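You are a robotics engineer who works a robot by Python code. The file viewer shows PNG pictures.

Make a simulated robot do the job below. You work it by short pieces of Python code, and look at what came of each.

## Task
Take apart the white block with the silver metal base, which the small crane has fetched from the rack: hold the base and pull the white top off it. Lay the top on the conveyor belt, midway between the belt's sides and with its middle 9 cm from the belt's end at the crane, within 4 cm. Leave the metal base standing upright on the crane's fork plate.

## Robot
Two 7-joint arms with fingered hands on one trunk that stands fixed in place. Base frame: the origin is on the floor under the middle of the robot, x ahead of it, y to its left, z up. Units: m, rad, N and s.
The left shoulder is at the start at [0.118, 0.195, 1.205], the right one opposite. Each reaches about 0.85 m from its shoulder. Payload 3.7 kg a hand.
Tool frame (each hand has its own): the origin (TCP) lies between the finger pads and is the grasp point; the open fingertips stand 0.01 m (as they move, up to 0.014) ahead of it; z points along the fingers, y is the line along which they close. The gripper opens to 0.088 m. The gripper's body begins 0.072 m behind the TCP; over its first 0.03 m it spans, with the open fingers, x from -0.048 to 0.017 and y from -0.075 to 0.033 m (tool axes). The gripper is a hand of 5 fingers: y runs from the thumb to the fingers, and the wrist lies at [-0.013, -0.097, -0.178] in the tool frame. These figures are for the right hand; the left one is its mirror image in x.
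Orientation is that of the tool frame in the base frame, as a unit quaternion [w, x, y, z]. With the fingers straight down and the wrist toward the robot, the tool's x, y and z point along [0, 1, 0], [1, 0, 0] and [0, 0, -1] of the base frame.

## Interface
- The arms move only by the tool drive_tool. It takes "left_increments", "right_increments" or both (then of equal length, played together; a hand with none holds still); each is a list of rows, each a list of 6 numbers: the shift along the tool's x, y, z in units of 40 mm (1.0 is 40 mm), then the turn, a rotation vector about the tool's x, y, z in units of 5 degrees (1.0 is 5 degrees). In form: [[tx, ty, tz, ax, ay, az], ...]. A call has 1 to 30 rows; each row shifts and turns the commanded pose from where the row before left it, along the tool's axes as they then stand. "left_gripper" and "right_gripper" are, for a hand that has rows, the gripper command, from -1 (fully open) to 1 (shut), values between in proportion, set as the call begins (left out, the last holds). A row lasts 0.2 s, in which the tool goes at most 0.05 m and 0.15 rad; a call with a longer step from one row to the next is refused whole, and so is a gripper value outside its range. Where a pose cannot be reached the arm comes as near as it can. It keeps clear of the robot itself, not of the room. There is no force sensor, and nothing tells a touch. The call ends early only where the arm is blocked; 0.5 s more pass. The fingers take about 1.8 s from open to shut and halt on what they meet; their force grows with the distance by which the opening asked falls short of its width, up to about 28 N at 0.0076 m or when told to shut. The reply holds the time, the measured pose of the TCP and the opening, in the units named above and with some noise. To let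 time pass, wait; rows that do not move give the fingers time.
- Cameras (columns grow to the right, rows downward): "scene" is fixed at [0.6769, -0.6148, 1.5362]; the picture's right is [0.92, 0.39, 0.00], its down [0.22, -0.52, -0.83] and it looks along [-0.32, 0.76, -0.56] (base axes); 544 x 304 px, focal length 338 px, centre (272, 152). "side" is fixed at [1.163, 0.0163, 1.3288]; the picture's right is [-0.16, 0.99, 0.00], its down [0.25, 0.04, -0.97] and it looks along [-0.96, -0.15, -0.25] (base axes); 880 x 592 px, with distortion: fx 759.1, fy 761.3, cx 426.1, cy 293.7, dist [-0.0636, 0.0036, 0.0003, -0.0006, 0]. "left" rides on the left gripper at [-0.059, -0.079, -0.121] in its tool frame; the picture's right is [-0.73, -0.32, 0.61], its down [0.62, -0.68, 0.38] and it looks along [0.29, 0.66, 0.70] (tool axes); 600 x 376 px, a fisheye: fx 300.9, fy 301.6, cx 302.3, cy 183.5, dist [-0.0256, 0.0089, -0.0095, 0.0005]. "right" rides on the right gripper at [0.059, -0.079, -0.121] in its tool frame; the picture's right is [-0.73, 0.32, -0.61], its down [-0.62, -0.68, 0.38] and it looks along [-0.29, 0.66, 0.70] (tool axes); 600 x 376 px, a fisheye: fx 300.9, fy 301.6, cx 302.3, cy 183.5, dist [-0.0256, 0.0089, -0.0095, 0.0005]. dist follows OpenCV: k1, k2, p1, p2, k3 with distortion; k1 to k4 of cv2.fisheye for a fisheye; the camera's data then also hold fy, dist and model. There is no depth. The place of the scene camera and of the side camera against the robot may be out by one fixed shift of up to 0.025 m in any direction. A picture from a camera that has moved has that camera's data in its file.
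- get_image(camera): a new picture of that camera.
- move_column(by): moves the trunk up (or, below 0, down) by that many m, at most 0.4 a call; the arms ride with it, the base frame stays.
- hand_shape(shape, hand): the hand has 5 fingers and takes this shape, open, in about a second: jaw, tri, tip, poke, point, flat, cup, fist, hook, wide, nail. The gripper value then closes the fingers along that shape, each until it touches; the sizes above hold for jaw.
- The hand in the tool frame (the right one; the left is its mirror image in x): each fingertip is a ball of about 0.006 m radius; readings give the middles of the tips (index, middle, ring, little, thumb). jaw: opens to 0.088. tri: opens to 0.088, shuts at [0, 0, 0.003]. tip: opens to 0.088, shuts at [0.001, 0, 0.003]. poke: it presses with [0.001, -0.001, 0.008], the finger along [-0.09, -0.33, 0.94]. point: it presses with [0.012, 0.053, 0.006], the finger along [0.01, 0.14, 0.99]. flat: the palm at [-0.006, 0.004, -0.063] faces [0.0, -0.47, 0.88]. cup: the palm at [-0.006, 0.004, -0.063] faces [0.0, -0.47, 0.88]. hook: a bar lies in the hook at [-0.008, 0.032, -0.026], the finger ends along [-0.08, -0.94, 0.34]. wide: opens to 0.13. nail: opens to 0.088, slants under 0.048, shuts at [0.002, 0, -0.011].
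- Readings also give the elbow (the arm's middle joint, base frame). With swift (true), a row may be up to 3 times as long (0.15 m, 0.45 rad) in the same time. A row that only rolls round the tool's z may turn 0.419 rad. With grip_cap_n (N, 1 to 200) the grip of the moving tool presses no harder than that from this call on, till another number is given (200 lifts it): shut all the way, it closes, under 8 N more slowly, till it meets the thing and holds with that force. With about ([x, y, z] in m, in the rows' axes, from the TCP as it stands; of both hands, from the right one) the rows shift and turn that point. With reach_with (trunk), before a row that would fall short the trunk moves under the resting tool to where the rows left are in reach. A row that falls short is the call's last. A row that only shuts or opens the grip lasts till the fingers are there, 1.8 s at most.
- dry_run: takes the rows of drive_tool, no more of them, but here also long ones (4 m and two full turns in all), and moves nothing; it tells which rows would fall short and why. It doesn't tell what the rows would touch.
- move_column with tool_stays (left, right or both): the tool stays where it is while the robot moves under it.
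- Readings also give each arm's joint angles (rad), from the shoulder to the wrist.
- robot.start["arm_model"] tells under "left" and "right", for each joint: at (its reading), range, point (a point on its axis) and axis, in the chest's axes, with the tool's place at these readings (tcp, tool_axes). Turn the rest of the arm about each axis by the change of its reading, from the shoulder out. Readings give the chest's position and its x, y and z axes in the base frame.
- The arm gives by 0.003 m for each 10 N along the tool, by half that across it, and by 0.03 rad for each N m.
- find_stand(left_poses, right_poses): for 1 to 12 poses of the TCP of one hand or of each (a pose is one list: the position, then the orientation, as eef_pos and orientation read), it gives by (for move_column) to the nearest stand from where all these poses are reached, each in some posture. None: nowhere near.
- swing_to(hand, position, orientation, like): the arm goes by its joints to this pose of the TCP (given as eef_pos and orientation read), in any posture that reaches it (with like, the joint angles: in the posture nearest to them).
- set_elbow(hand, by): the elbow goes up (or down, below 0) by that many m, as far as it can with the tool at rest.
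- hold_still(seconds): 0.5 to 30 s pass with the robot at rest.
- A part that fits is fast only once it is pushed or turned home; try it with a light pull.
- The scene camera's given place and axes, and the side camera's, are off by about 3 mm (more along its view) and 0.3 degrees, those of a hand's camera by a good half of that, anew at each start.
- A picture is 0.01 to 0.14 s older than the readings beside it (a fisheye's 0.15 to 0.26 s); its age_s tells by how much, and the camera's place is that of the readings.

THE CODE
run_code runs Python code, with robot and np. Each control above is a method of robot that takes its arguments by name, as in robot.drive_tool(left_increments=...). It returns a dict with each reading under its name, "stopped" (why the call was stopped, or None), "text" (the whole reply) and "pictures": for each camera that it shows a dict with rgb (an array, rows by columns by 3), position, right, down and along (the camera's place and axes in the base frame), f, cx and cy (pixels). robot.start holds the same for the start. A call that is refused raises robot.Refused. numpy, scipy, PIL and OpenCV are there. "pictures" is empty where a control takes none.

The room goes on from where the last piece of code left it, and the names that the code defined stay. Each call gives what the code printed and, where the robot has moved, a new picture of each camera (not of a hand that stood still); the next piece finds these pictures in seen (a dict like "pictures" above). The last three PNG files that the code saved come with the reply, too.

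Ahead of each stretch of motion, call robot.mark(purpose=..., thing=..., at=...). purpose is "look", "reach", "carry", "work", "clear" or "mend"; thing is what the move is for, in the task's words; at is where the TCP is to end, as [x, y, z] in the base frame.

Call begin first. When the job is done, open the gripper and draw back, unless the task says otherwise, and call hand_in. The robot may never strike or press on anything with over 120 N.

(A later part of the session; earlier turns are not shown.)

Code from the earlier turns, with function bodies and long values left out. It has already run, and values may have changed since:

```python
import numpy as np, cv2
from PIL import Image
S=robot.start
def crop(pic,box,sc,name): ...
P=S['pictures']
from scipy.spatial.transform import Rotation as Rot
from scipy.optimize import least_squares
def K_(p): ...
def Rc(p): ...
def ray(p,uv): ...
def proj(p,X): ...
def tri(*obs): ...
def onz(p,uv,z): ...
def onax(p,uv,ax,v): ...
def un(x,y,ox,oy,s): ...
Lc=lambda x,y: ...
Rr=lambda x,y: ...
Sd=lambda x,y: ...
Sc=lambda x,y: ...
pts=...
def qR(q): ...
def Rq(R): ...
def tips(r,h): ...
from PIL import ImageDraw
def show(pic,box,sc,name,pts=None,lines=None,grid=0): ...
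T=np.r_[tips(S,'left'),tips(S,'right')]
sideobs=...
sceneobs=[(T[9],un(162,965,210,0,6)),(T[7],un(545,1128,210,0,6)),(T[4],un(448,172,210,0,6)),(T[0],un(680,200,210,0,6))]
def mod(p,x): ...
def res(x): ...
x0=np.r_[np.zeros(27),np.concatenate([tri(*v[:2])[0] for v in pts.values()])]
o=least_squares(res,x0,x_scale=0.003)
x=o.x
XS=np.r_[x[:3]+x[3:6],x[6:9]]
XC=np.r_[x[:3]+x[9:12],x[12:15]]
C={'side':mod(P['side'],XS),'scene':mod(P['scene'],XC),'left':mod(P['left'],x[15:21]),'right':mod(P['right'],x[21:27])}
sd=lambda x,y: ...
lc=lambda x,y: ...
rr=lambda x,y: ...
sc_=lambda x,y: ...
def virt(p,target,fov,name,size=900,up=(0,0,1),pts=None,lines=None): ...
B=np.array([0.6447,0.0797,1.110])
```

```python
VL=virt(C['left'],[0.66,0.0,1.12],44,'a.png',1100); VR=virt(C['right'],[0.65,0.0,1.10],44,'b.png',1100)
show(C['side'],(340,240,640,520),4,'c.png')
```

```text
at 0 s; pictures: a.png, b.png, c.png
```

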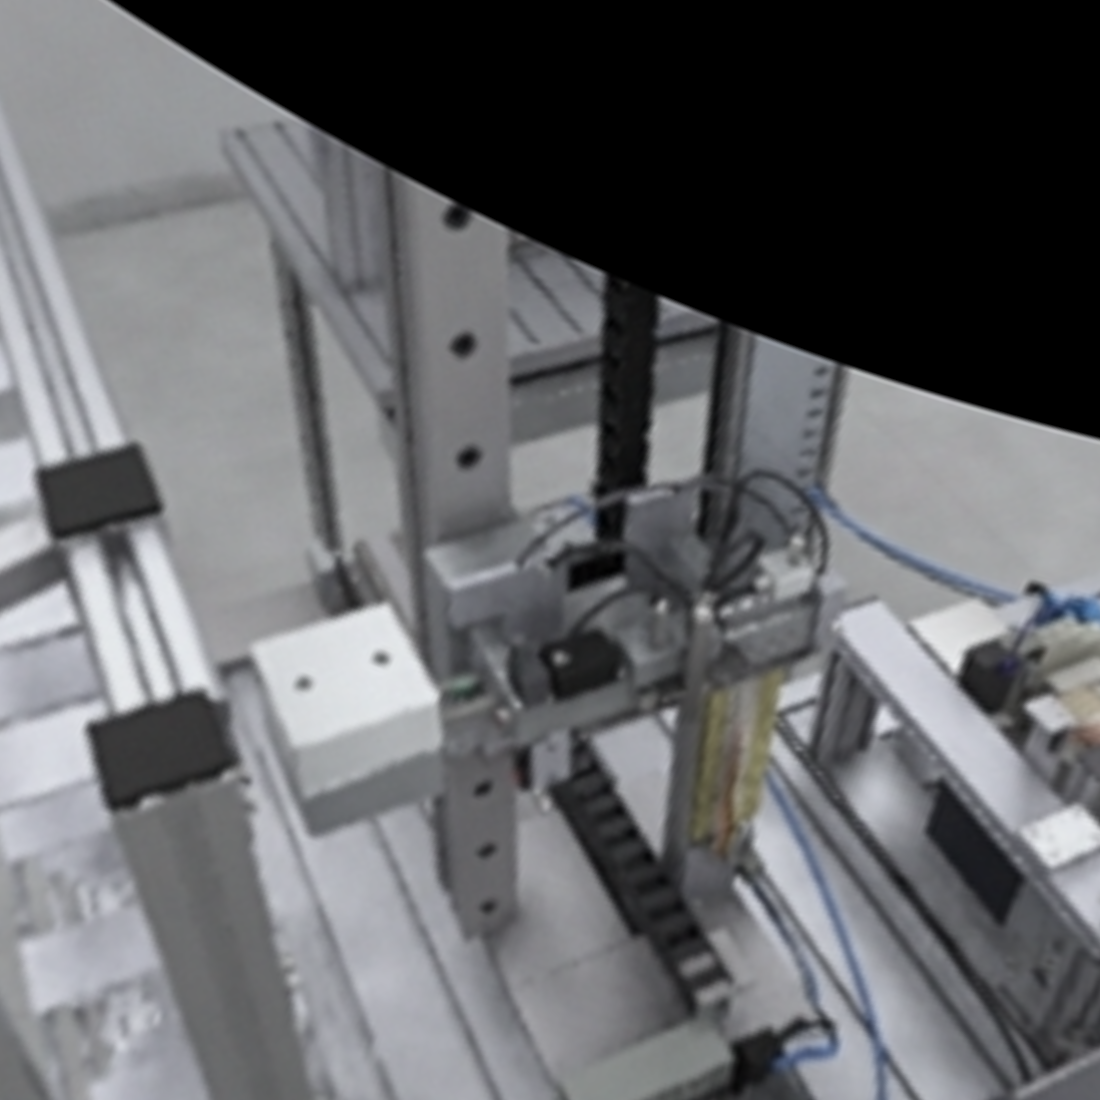

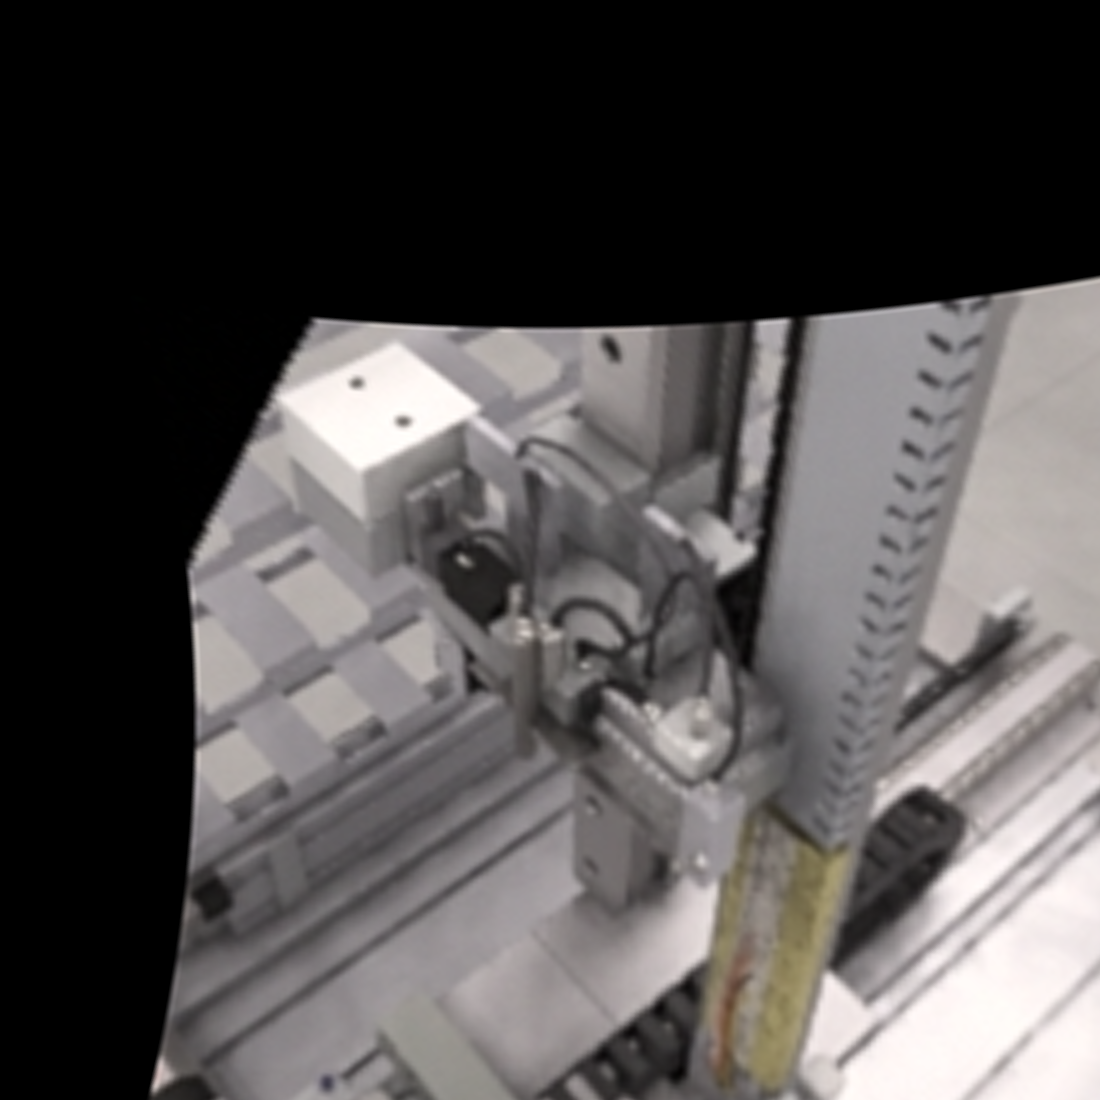

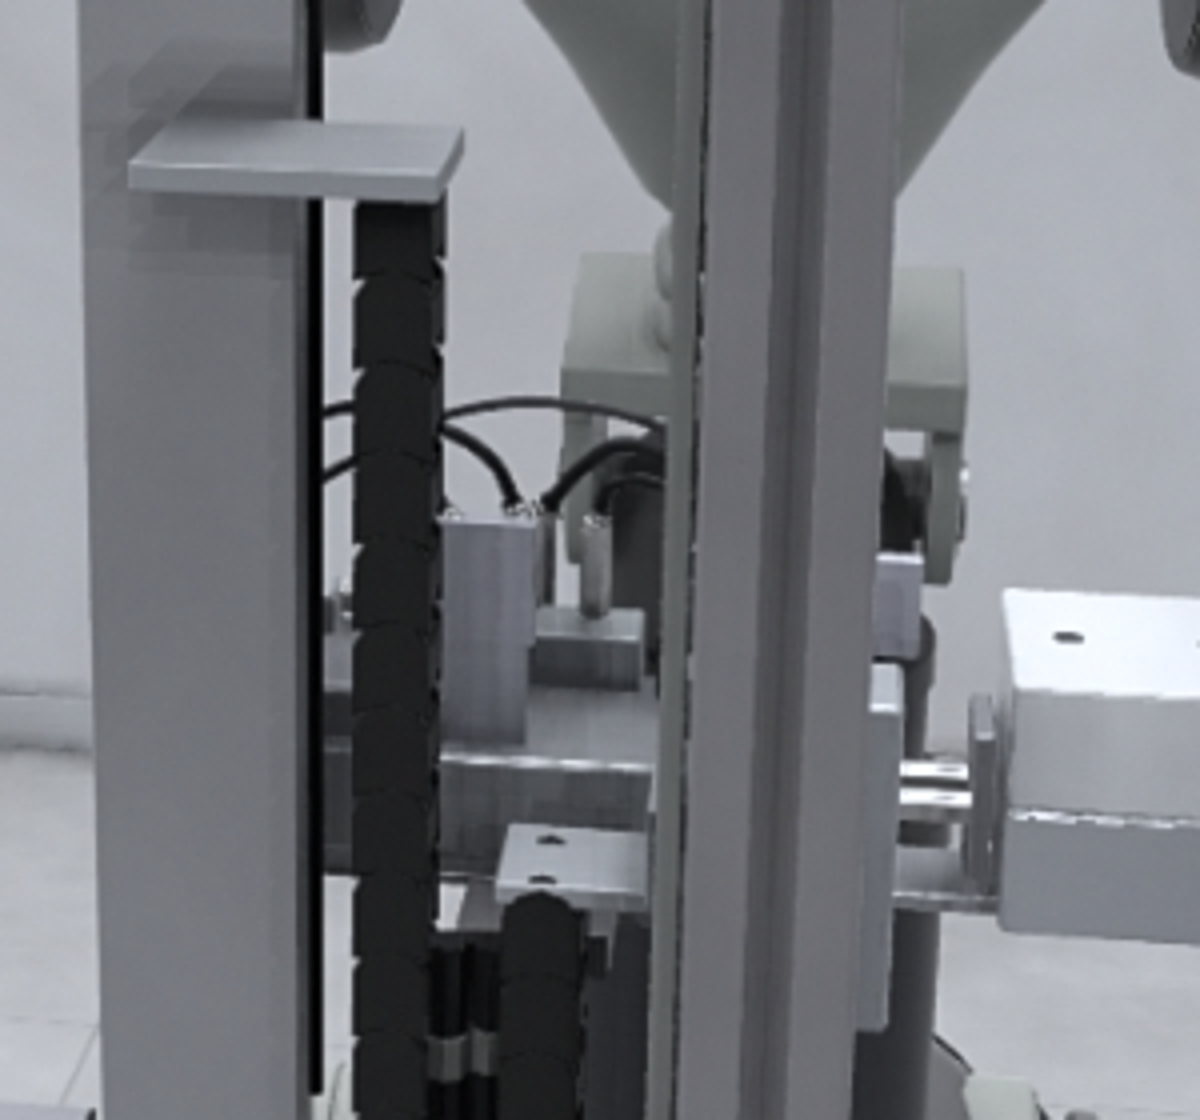

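```python
s4=lambda x,y:(C['side'],un(x,y,340,240,4))
vl=lambda x,y:(VL,(x,y)); vr=lambda x,y:(VR,(x,y))
print('mast hole',tri(vl(469,457),vr(611,347)))
print('bracket top left corner',tri(vl(447,585),vr(475,420),s4(921,556)), tri(vl(447,585),s4(921,556)),tri(vr(475,420),s4(921,556)))
print('black sensor screw',tri(vl(562,658),vr(464,560)))
print('post top',tri(vl(702,610),vr(523,630)))
print('white block fitting',tri(vl(798,545),vr(702,712)))
print('far plate',tri(vl(650,498),vr(665,520),s4(490,518)))
print('vert plate near top',tri(vr(410,497),s4(980,698)),' far top',tri(vr(462,470),s4(987,738)))
print('mast lower hole',tri(vl(486,850),vr(592,805)),tri(vl(488,907),vr(590,863)))
print('duct bottom/yellow', tri(sc_(490,795),vr(838,852)))
print('duct top',tri(sc_(640,235),(C['side'],(418,70))),tri(sc_(620,232),(C['side'],(357,70))))
print('motor',tri(sc_(770,105),(C['side'],(393,5))))
for uv in [(420,200),(425,400),(440,800)]: print('mast left edge at x=.70',onax(*vl(*uv),0,0.70))
for uv in [(510,250),(510,500)]: print('mast right edge at x=.70',onax(*vl(*uv),0,0.70))
# rack shelf front bar heights
for uv in [(680,262),(672,352),(665,438),(657,518)]: print('shelf',onax(C['side'],uv,0,0.5457))
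rb=lambda x,y:(C['right'],un(x,y,0,150,4))
print('belt corner far',tri(rb(293,400),lc(1000,640),sc_(190,990)))
print('belt corner near',tri(rb(222,500),lc(1080,720),sc_(92,962)))
```

```text
mast hole (array([0.6877, 0.0174, 1.1464]), [0.0, 0.0])
bracket top left corner (array([0.6522, 0.0392, 1.1261]), [0.0013, 0.0019, 0.0014]) (array([0.6518, 0.04  , 1.1272]), [0.0007, 0.0007]) (array([0.6515, 0.0383, 1.1263]), [0.0014, 0.0014])
black sensor screw (array([0.6266, 0.0108, 1.1029]), [0.0004, 0.0004])
post top (array([ 0.6133, -0.0334,  1.119 ]), [0.0004, 0.0004])
white block fitting (array([ 0.631 , -0.0816,  1.1156]), [0.0005, 0.0005])
far plate (array([ 0.6586, -0.0371,  1.1325]), [0.001, 0.0009, 0.0004])
vert plate near top (array([0.6355, 0.052 , 1.0938]), [0.0002, 0.0002])  far top (array([0.6558, 0.0521, 1.0944]), [0.0007, 0.0007])
mast lower hole (array([0.6883, 0.0183, 0.9181]), [0.001, 0.001]) (array([0.6886, 0.019 , 0.8731]), [0.0002, 0.0002])
duct bottom/yellow (array([ 0.6645, -0.1091,  1.0537]), [0.0002, 0.0002])
duct top (array([ 0.6746, -0.0684,  1.3329]), [0.0061, 0.0061]) (array([ 0.6685, -0.1075,  1.34  ]), [0.001, 0.001])
motor (array([ 0.7083, -0.0742,  1.3786]), [0.0041, 0.0041])
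mast left edge at x=.70 [0.7    0.0241 1.2375]
mast left edge at x=.70 [0.7    0.0274 1.1651]
mast left edge at x=.70 [0.7    0.0345 0.9513]
mast right edge at x=.70 [ 0.7    -0.0046  1.2137]
mast right edge at x=.70 [ 0.7    -0.0024  1.1106]
shelf [0.5457 0.127  1.1929]
shelf [0.5457 0.1267 1.1161]
shelf [0.5457 0.1274 1.0378]
shelf [0.5457 0.1271 0.9599]
belt corner far (array([ 0.5172, -0.1203,  0.8397]), [0.0028, 0.0014, 0.0022])
belt corner near (array([ 0.4567, -0.1221,  0.8397]), [0.0041, 0.0023, 0.0019])
at 0 s; pictures: none, as the robot has not moved
```

```python
sa=lambda x,y:(C['side'],un(x,y,100,80,6)); sb=lambda x,y:(C['scene'],un(x,y,210,0,6))
Rr0=qR(S['right_orientation']); pr0=np.array(S['right_eef_pos'])
tf=lambda X:(X-pr0)@Rr0
for n,a,b in [('mcp l',(265,62),(355,858)),('mcp r',(338,65),(425,822)),('mcp m',(447,75),(485,785)),('mcp i',(572,80),(500,750)),
 ('pip l',(215,255),(438,990)),('pip r',(265,302),(528,995)),('pip m',(365,322),(592,965)),('dip l',(205,367),(478,1060)),('dip r',(268,478),(550,1095)),('dip m',(372,515),(597,1070)),
 ('th ip',(748,422),(170,925)),('th mcp',(728,255),(210,812))]:
    X,e=tri(sa(*a),sb(*b)); print(n,tf(X),e)
for n,a in [('pip i',(535,345)),('dip i',(512,505))]: print(n,tf(onax(*sa(*a),0,0.593)))
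show(C['side'],(90,0,350,240),5,'a.png',[C['right']['position'],pr0+Rr0@[-0.013,-0.097,-0.178]])
show(C['scene'],(0,0,340,220),4,'b.png',[C['right']['position'],pr0+Rr0@[-0.013,-0.097,-0.178]])
```

```text
mcp l [-0.0417  0.0163 -0.0692] [0.0007, 0.0007]
mcp r [-0.026   0.0239 -0.0691] [0.0001, 0.0001]
mcp m [-0.0069  0.029  -0.0677] [0.0002, 0.0002]
mcp i [ 0.0099  0.0261 -0.0666] [0.0002, 0.0002]
pip l [-0.0419  0.0332 -0.0435] [0.0003, 0.0003]
pip r [-0.0278  0.0464 -0.0372] [0.0008, 0.0008]
pip m [-0.0095  0.0537 -0.0346] [0.0011, 0.0011]
dip l [-0.0404  0.0411 -0.0284] [0.0005, 0.0005]
dip r [-0.0268  0.0517 -0.0137] [0.0011, 0.0011]
dip m [-0.0095  0.0563 -0.009 ] [0.0014, 0.0014]
th ip [-0.001  -0.0468 -0.0136] [0.0022, 0.0022]
th mcp [ 0.0029 -0.0372 -0.041 ] [0.0002, 0.0002]
pip i [ 0.0135  0.0495 -0.0322]
dip i [ 0.0085  0.0495 -0.011 ]
at 0 s; pictures: a.png, b.png
```

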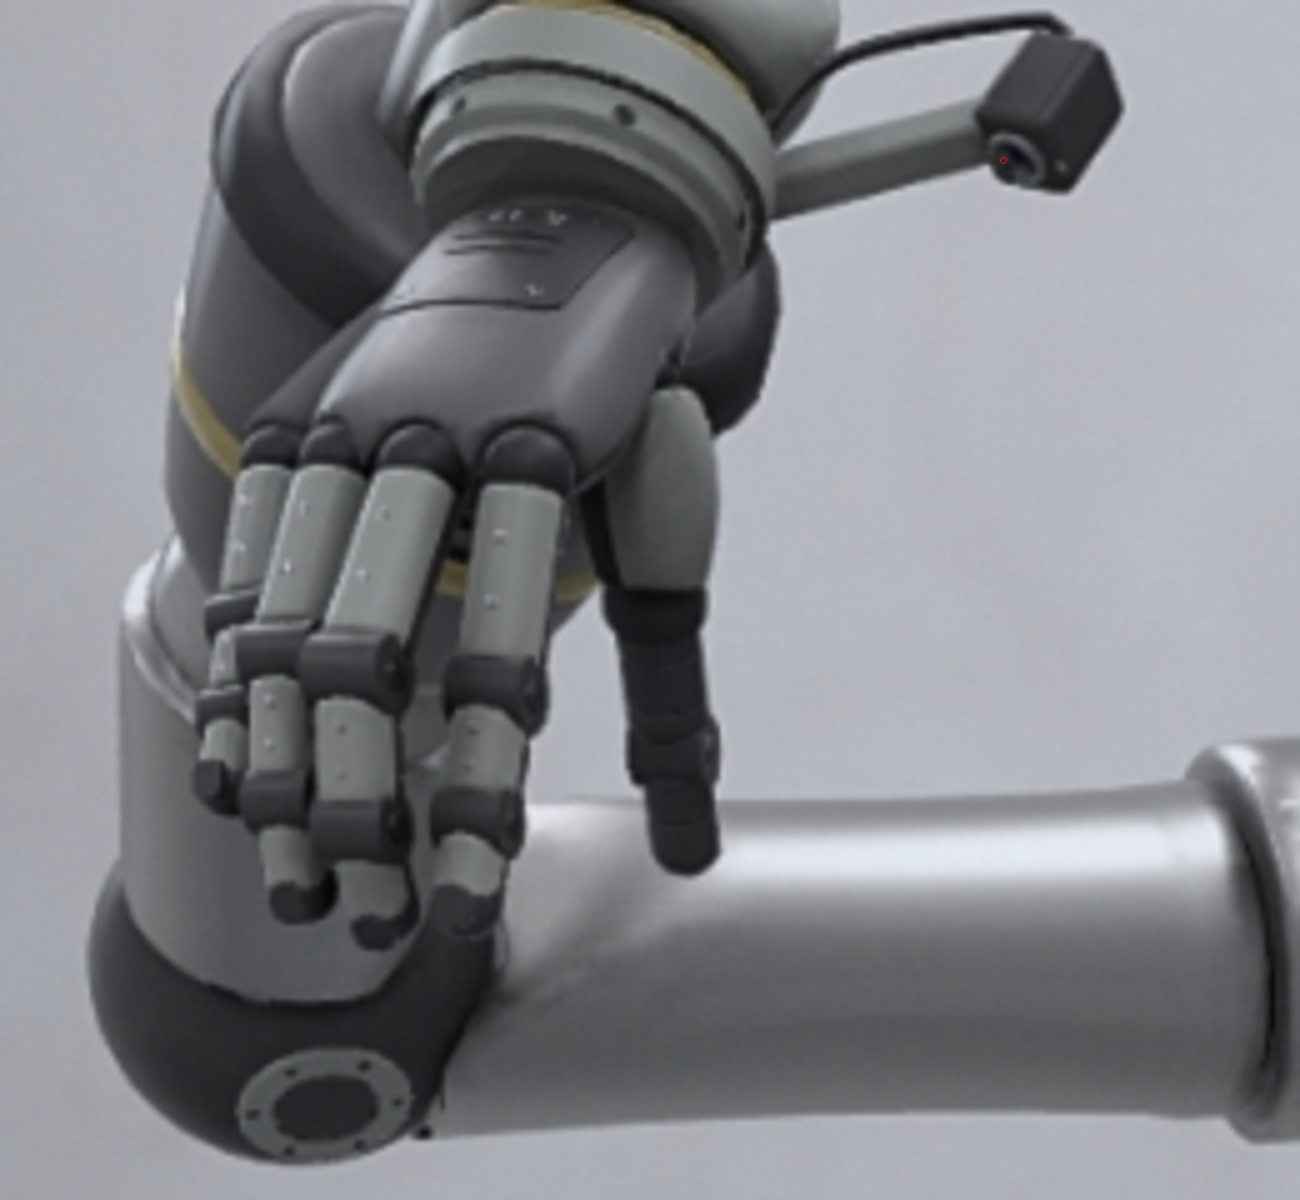

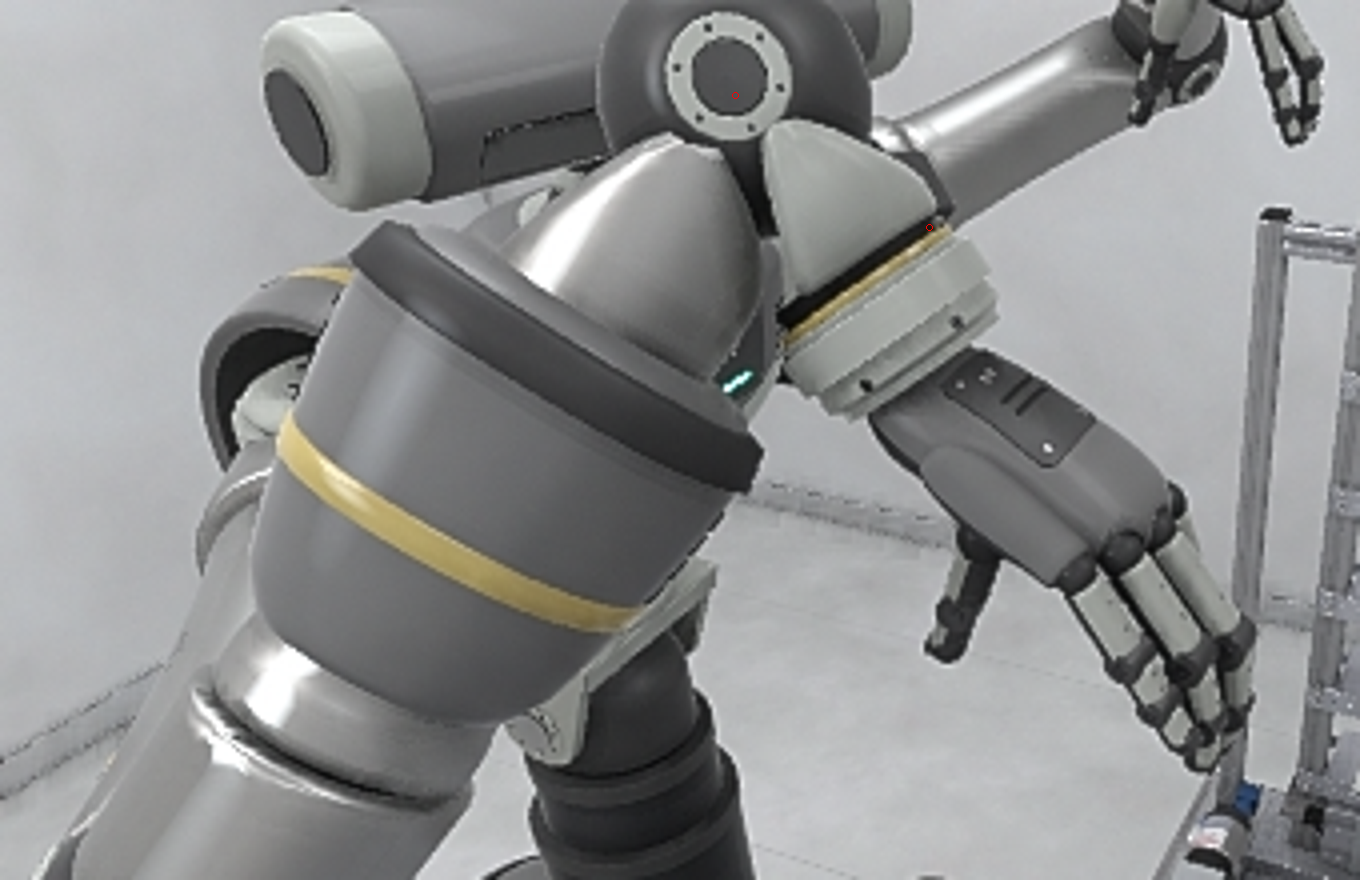

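```python
AM=S['arm_model']
def chest(r): return np.array(r['chest position']),np.array(r['chest axes']).T
def fk(h,q,ch):
    m=AM[h]; R=np.eye(3); t=np.zeros(3); Ps=[];As=[]
    for i in range(7):
        p=np.array(m['point'][i]); a=np.array(m['axis'][i]); a=a/np.linalg.norm(a)
        Ps.append(R@p+t); As.append(R@a)
        Ri=Rot.from_rotvec(a*(q[i]-m['at'][i])).as_matrix()
        t=t+R@(p-Ri@p); R=R@Ri
    c,Rch=ch
    return c+Rch@(R@np.array(m['tcp'])+t), Rch@R@np.array(m['tool_axes']).T, c+np.array(Ps)@Rch.T, np.array(As)@Rch.T
ch0=chest(S)
for h in('left','right'):
    p,R,Ps,As=fk(h,AM[h]['at'],ch0); print(p,S[h+'_eef_pos']); print(R); print(Ps, S[h+'_elbow'])
def ik(h,p,R,q0,ch,w=0.01,qref=None):
    rg=np.array(AM[h]['range']); q0=np.clip(q0,rg[:,0]+1e-3,rg[:,1]-1e-3); qref=q0 if qref is None else qref
    def f(q):
        a,b,_,_=fk(h,q,ch); return np.r_[(a-p)*10,Rot.from_matrix(b@R.T).as_rotvec()*2,w*(q-qref)]
    o=least_squares(f,q0,bounds=(rg[:,0],rg[:,1])); return o.x,np.linalg.norm(o.fun[:6])
E=lambda s,a:Rot.from_euler(s,a,degrees=True).as_matrix()
RL0=np.array([[0,0,-1],[0,1,0],[1,0,0.]]).T
RD=np.array([[0,1,0],[1,0,0],[0,0,-1.]]).T
def RLp(beta,yaw=0): return E('z',yaw)@E('y',-beta)@RL0
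def RRp(th,psi,pit=0): return E('z',psi)@E('y',-pit)@E('x',th)@RD
pL=np.array([0.625,0.080,1.0765]); pR=np.array([0.6447,0.083,1.102])
rng=np.random.default_rng(0)
for h,p,R in(('left',pL,RLp(10)),('right',pR,RRp(12,15,5))):
    print(h,R.T); rg=np.array(AM[h]['range'])
    for k in range(12):
        q,e=ik(h,p,R,np.array(AM[h]['at']) if k==0 else rng.uniform(rg[:,0],rg[:,1]),ch0,w=0.002)
        if e<0.01: print(k,q.round(2),fk(h,q,ch0)[2][3])
print(robot.find_stand(left_poses=[list(pL)+Rq(RLp(10))],right_poses=[list(pR)+Rq(RRp(12,15,5)),[0.487,-0.21,0.865]+Rq(RD)]))
```

```text
[0.4274 0.2026 1.3126] [0.4263, 0.2024, 1.3127]
[[ 0.0001  0.9999 -0.0001]
 [ 1.     -0.0001 -0.0007]
 [-0.0007 -0.0001 -0.9999]]
[[0.1186 0.1252 1.2046]
 [0.1186 0.1952 1.2046]
 [0.1703 0.2779 1.2262]
 [0.3021 0.4573 1.3009]
 [0.3243 0.3889 1.3744]
 [0.3305 0.2154 1.4904]
 [0.3636 0.2154 1.4466]] [0.2981, 0.4563, 1.3009]
[ 0.5436 -0.2806  1.2584] [0.5435, -0.2806, 1.2593]
[[ 0.0003  1.     -0.0005]
 [ 1.     -0.0003 -0.0001]
 [-0.0001 -0.0005 -1.    ]]
[[ 0.1185 -0.1248  1.2046]
 [ 0.1185 -0.1948  1.2046]
 [ 0.1742 -0.2775  1.1993]
 [ 0.3213 -0.4603  1.2093]
 [ 0.3762 -0.4203  1.2863]
 [ 0.4468 -0.2932  1.4363]
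 [ 0.4798 -0.2932  1.3924]] [0.3207, -0.4594, 1.2095]
left [[ 0.1736  0.     -0.9848]
 [ 0.      1.      0.    ]
 [ 0.9848  0.      0.1736]]
0 [ 1.1   0.34 -1.31  1.86 -0.87 -2.    3.  ] [0.37   0.2789 1.0011]
1 [ 1.11  0.34 -1.33  1.86  2.29  2.01 -0.13] [0.3723 0.2799 1.0044]
10 [ 0.35 -0.39 -0.36  1.86  1.44  0.91 -0.44] [0.1814 0.0593 0.9059]
11 [ 0.76  0.18 -0.92  1.86 -1.19 -1.66  2.79] [0.3012 0.2305 0.927 ]
right [[-0.2707  0.9401  0.2071]
 [ 0.9623  0.2578  0.0872]
 [ 0.0285  0.2229 -0.9744]]
0 [ 1.51  0.23 -1.01  1.65 -2.35  1.48 -2.18] [ 0.4391 -0.2459  1.1254]
1 [ 2.34  0.25 -2.1   1.65 -1.75  0.69 -1.74] [ 0.4087 -0.2504  1.3607]
3 [ 1.57  0.26 -1.08  1.65  0.85 -1.43  1.  ] [ 0.4411 -0.255   1.1416]
6 [ 1.41  0.16 -0.87  1.65  0.69 -1.56  0.86] [ 0.4332 -0.2245  1.0961]
7 [ 1.08 -0.4  -0.22  1.65 -0.02 -1.8   0.2 ] [ 0.3655 -0.0587  1.0254]
8 [ 2.41  0.2  -2.2   1.65  1.45 -0.6   1.43] [ 0.3997 -0.2369  1.3802]
9 [ 1.84  0.34 -1.44  1.65 -2.09  1.19 -1.96] [ 0.4415 -0.2791  1.2202]
10 [ 1.31  0.06 -0.71  1.65 -2.59  1.65 -2.4 ] [ 0.4231 -0.1945  1.0673]
{'stopped': None, 'text': 'by: 0.0', 'by': 0.0, 'pictures': {}}
at 0 s; pictures: scene, side
```

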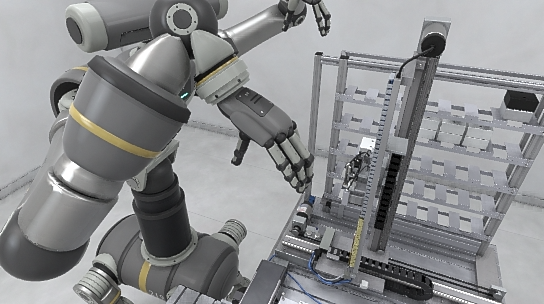

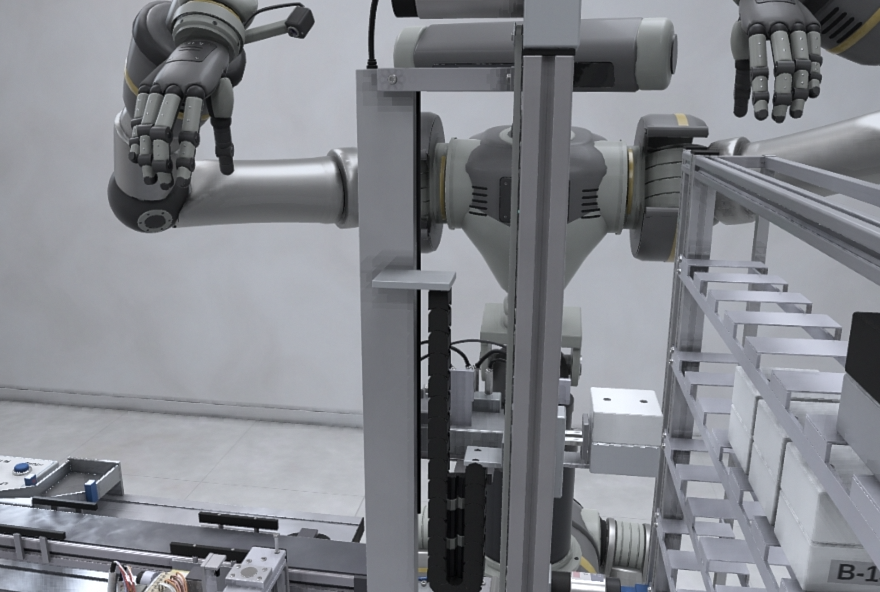

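```python
def circ(c,a,r,n=24):
    a=a/np.linalg.norm(a); u=np.cross(a,[0.3,0.5,0.8]); u/=np.linalg.norm(u); v=np.cross(a,u)
    t=np.linspace(0,2*np.pi,n+1); Q=c+r*(np.cos(t)[:,None]*u+np.sin(t)[:,None]*v)
    return [(Q[i],Q[i+1]) for i in range(n)]
p,R,Ps,As=fk('right',AM['right']['at'],ch0)
W=Ps[5]; fa=As[4]; print(fa,(W-Ps[4])@fa,np.linalg.norm(W-Ps[4]),(W-Ps[3])@fa,np.linalg.norm(np.cross(W-Ps[3],fa)))
ua=As[2]; print((Ps[3]-Ps[1])@ua,np.linalg.norm(np.cross(Ps[3]-Ps[1],ua)))
ln=[(Ps[1],Ps[3]),(Ps[3],Ps[4]),(Ps[4],Ps[5]),(Ps[5],Ps[6])]
for s,r in[(0.04,0.04),(0.09,0.06),(0.15,0.06),(0.2,0.05),(0.25,0.04)]: ln+=circ(W-fa*s,fa,r)
ha=-As[6] if As[6]@(p-W)<0 else As[6]
for s,r in[(0.055,0.035),(0.08,0.035)]: ln+=circ(W+ha*s,ha,r)
ln+=circ(W,As[5],0.035)
show(C['scene'],(0,0,340,304),4,'a.png',None,ln)
show(C['side'],(60,0,460,260),3,'b.png',None,ln)
```

```text
[0.338  0.6085 0.718 ] 0.20889007692842135 0.2088874754015826 0.30715784004982005 0.03000291272348674
0.3327795738150906 0.030003962973135474
at 0 s; pictures: a.png, b.png
```

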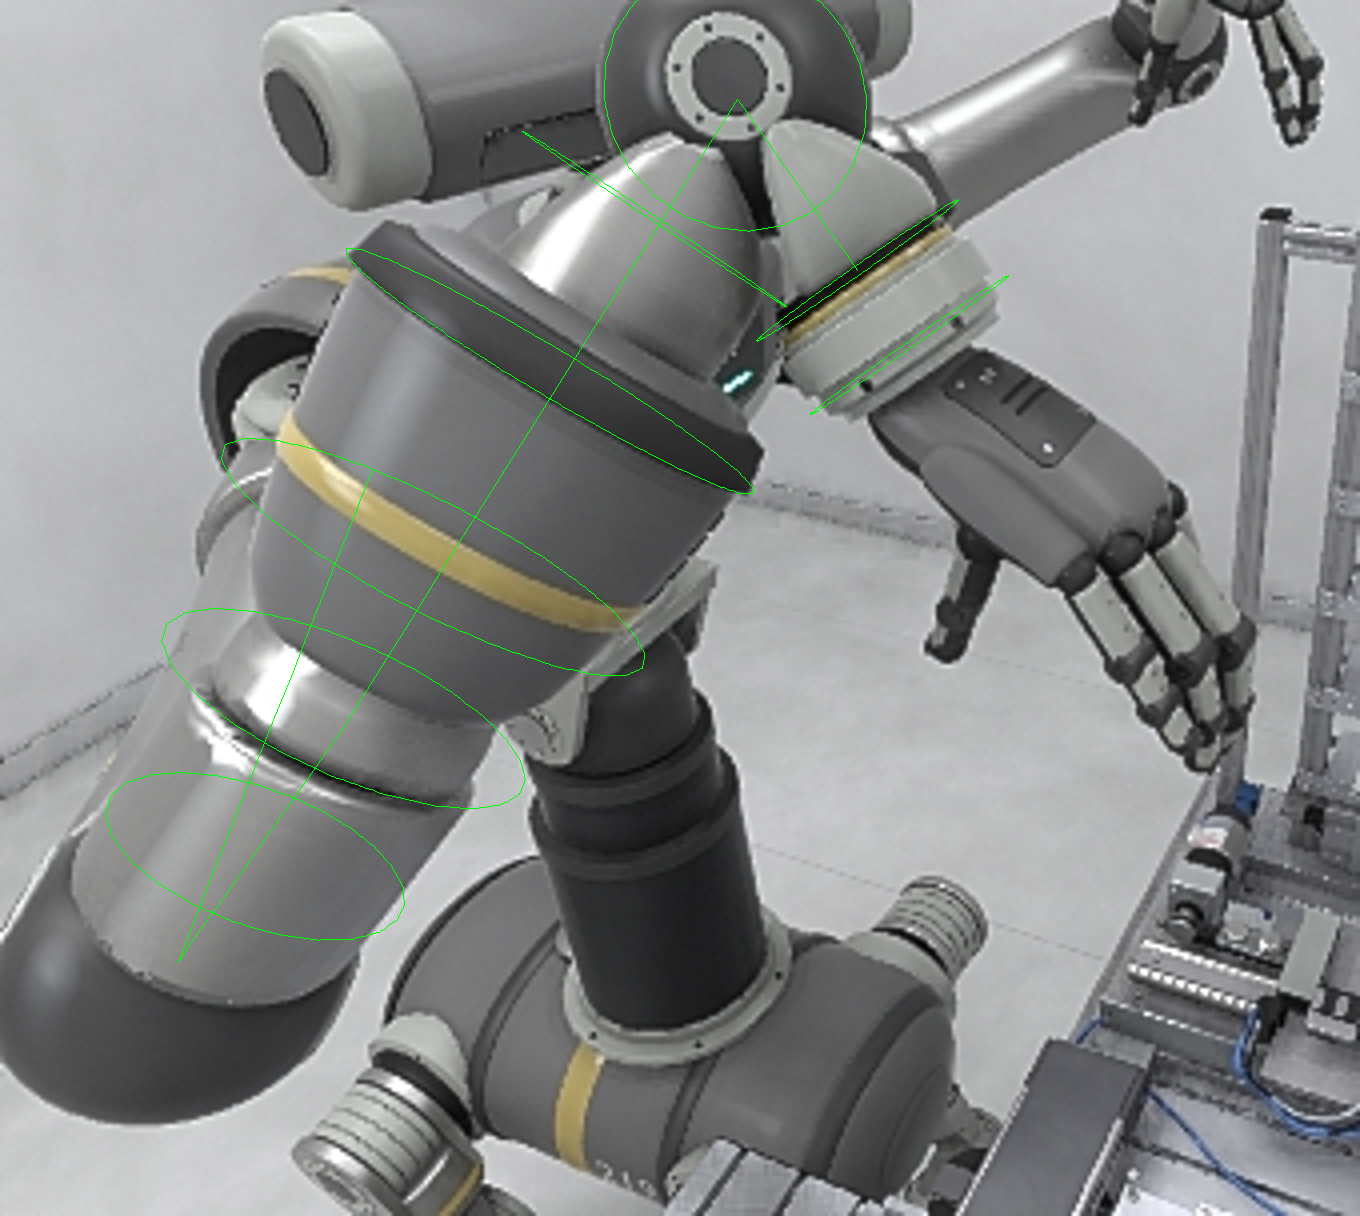

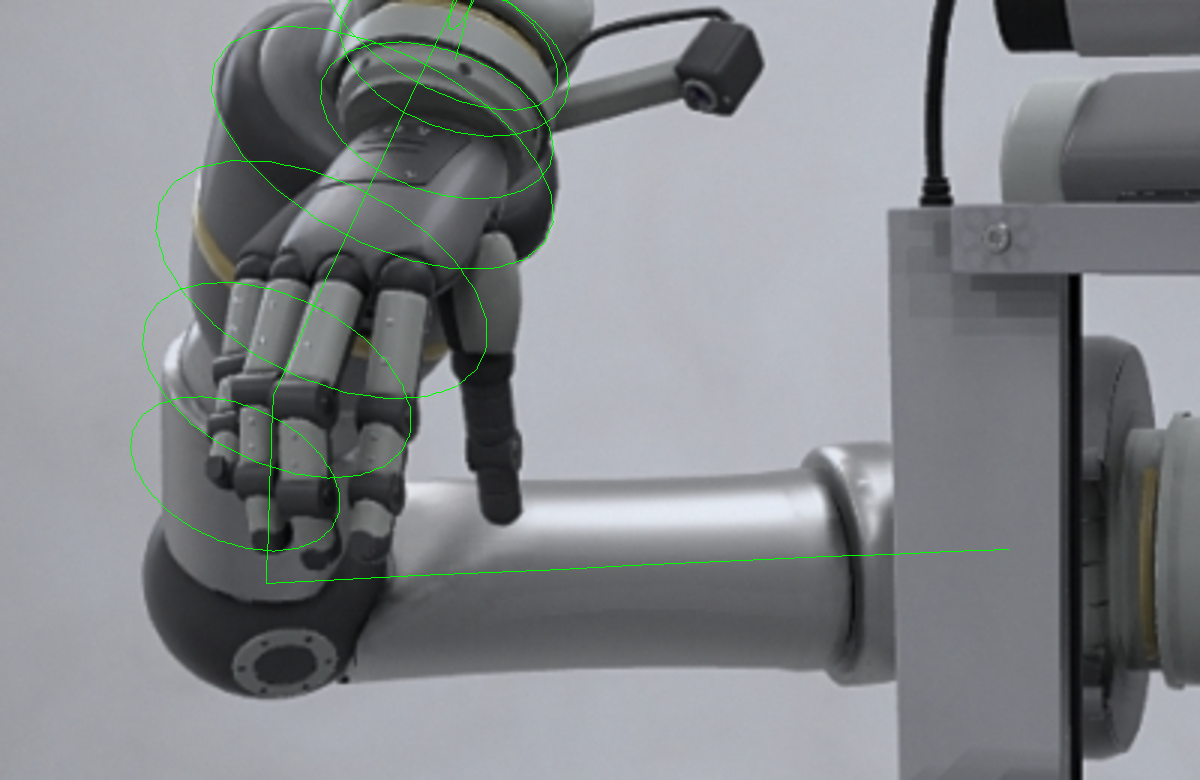

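```python
def ortho(p,z,x0=0.38,x1=0.62,y0=-0.42,y1=-0.04,res=0.0006,grid=0.02):
    xs=np.arange(x1,x0,-res); ys=np.arange(y1,y0,-res); Y,X=np.meshgrid(ys,xs)
    uv=proj(p,np.c_[X.ravel(),Y.ravel(),np.full(X.size,z)]).reshape(*X.shape,2).astype(np.float32)
    im=Image.fromarray(cv2.remap(p['rgb'],uv[...,0],uv[...,1],cv2.INTER_CUBIC)); d=ImageDraw.Draw(im)
    for xx in np.arange(np.ceil(x0/grid)*grid,x1,grid):
        for yy in np.arange(np.ceil(y0/grid)*grid,y1,grid):
            u=(y1-yy)/res; v=(x1-xx)/res; d.ellipse([u-1,v-1,u+1,v+1],fill=(255,0,0))
        d.text((2,(x1-xx)/res-5),'%.2f'%xx,fill=(255,255,0))
    for yy in np.arange(np.ceil(y0/grid)*grid,y1,2*grid): d.text(((y1-yy)/res-12,2),'%.2f'%yy,fill=(255,255,0))
    return np.array(im)
z=0.85
Image.fromarray(np.vstack([np.hstack([ortho(C['right'],z),ortho(C['left'],z)]),np.hstack([ortho(C['side'],z),ortho(C['scene'],z)])])).save('a.png')
show(C['scene'],(150,220,350,304),7,'b.png')
show(C['left'],(500,60,600,220),7,'c.png')
```

```text
at 0 s; pictures: a.png, b.png, c.png
```

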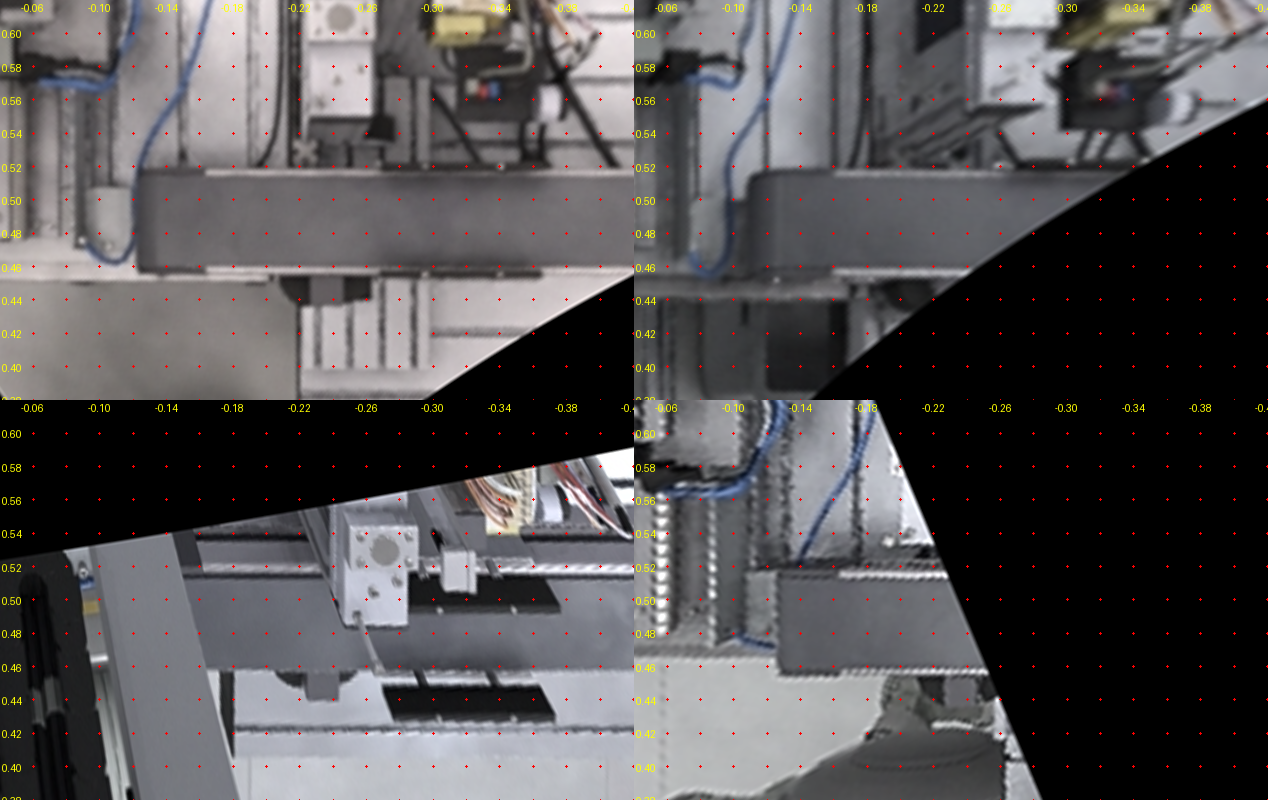

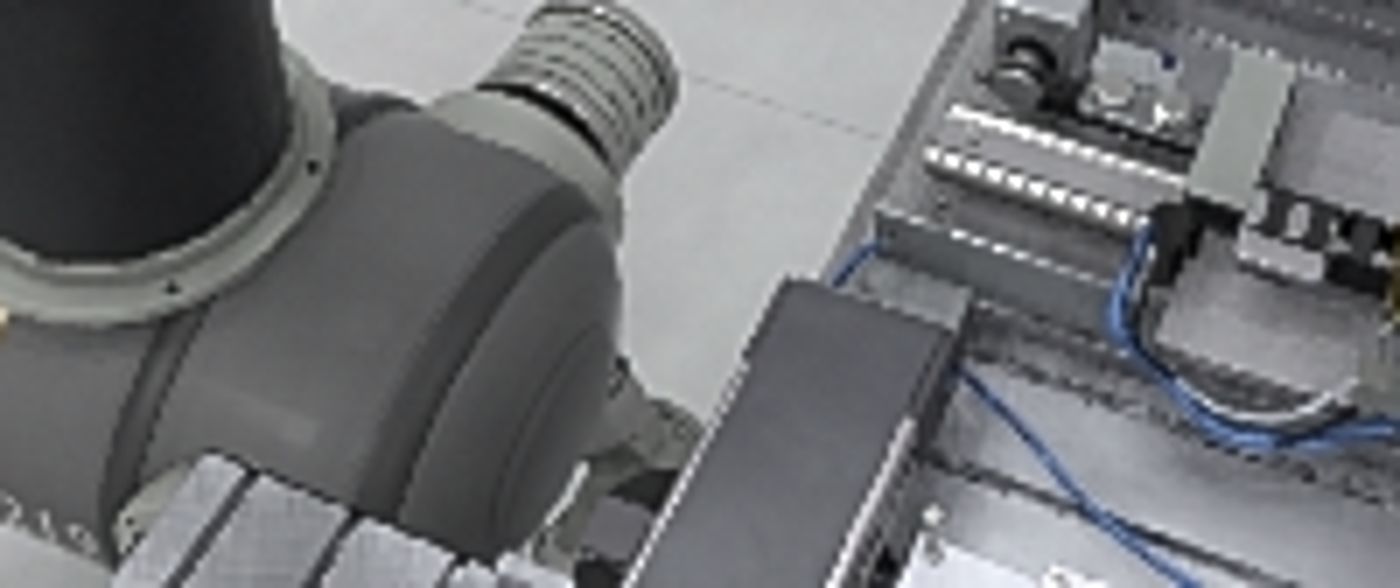

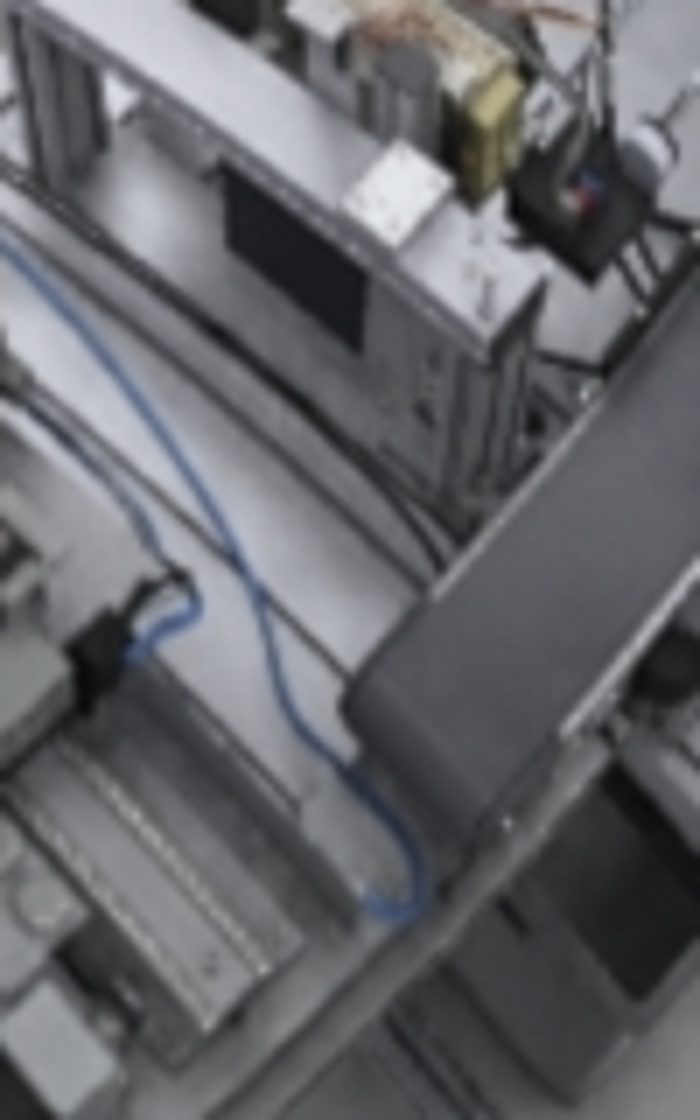

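```python
robot.mark(purpose="reach",thing="silver metal base",at=[0.625,0.080,1.0765])
r=robot.hand_shape(shape="tri",hand="left"); print(r['text'])
robot.mark(purpose="reach",thing="white top",at=[0.645,0.083,1.102])
r=robot.hand_shape(shape="tri",hand="right"); print(r['text'])
def cam(n):
    g=robot.get_image(camera=n); p=g['pictures'][n]
    if n=='side': return mod(p,XS)
    if n=='scene': return mod(p,XC)
    return p
s_=cam('side'); c_=cam('scene')
T=tips(r,'right')
show(s_,(100,80,280,220),6,'a.png',T)
show(c_,(210,60,360,210),6,'b.png',T)
```

```text
time_s: 0.9
left_eef_pos: [0.4262, 0.2025, 1.3127]
left_orientation: [0.0, 0.707, 0.707, -0.001]
left_width: 0.0864
left_shape: tri
left_fingertips: [[-0.0068, 0.049, 0.0018], [0.0071, 0.0503, 0.0028], [0.0211, -0.0073, -0.0433], [0.0313, -0.0066, -0.0469], [-0.0011, -0.0503, 0.0013]]
left_joint angles: [2.199, 0.976, -0.927, 2.155, 1.7, -2.011, 1.164]
left_elbow: [0.2981, 0.4563, 1.3009]
right_eef_pos: [0.5435, -0.2805, 1.2594]
right_orientation: [0.0, 0.707, 0.707, 0.0]
right_width: 0.0877
right_shape: jaw
right_fingertips: [[0.0041, 0.049, 0.002], [-0.0088, 0.0506, 0.0036], [-0.0229, 0.0506, 0.0002], [-0.0353, 0.0487, -0.0166], [0.0003, -0.0497, 0.0011]]
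right_joint angles: [1.707, 0.976, -0.646, 1.932, -1.859, 1.95, -2.428]
right_elbow: [0.3207, -0.4594, 1.2095]
trunk travel left (down, up): [-0.225, 0.19]
chest position: [0.0991, 0.0002, 1.2092]
chest axes: [[0.9732, 0.0, -0.2299], [0.0, 1.0, 0.0], [0.2299, 0.0, 0.9732]]
time_s: 1.8
left_eef_pos: [0.4262, 0.2025, 1.3127]
left_orientation: [0.0, 0.707, 0.707, -0.001]
left_width: 0.0864
left_shape: tri
left_fingertips: [[-0.0068, 0.049, 0.0018], [0.0071, 0.0503, 0.0028], [0.0205, -0.0053, -0.0469], [0.031, -0.0075, -0.0518], [-0.0011, -0.0503, 0.0013]]
left_joint angles: [2.199, 0.976, -0.927, 2.155, 1.7, -2.011, 1.164]
left_elbow: [0.2981, 0.4563, 1.3009]
right_eef_pos: [0.5435, -0.2805, 1.2594]
right_orientation: [0.0, 0.707, 0.707, 0.0]
right_width: 0.0863
right_shape: tri
right_fingertips: [[0.0071, 0.0488, 0.0019], [-0.0066, 0.0496, 0.0033], [-0.0211, -0.0056, -0.0419], [-0.0311, -0.0071, -0.0473], [0.0003, -0.0497, 0.0011]]
right_joint angles: [1.707, 0.976, -0.646, 1.932, -1.859, 1.95, -2.428]
right_elbow: [0.3207, -0.4594, 1.2095]
trunk travel left (down, up): [-0.225, 0.19]
chest position: [0.0991, 0.0002, 1.2092]
chest axes: [[0.9732, 0.0, -0.2299], [0.0, 1.0, 0.0], [0.2299, 0.0, 0.9732]]
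at 2 s; pictures: scene, side, a.png, b.png
```

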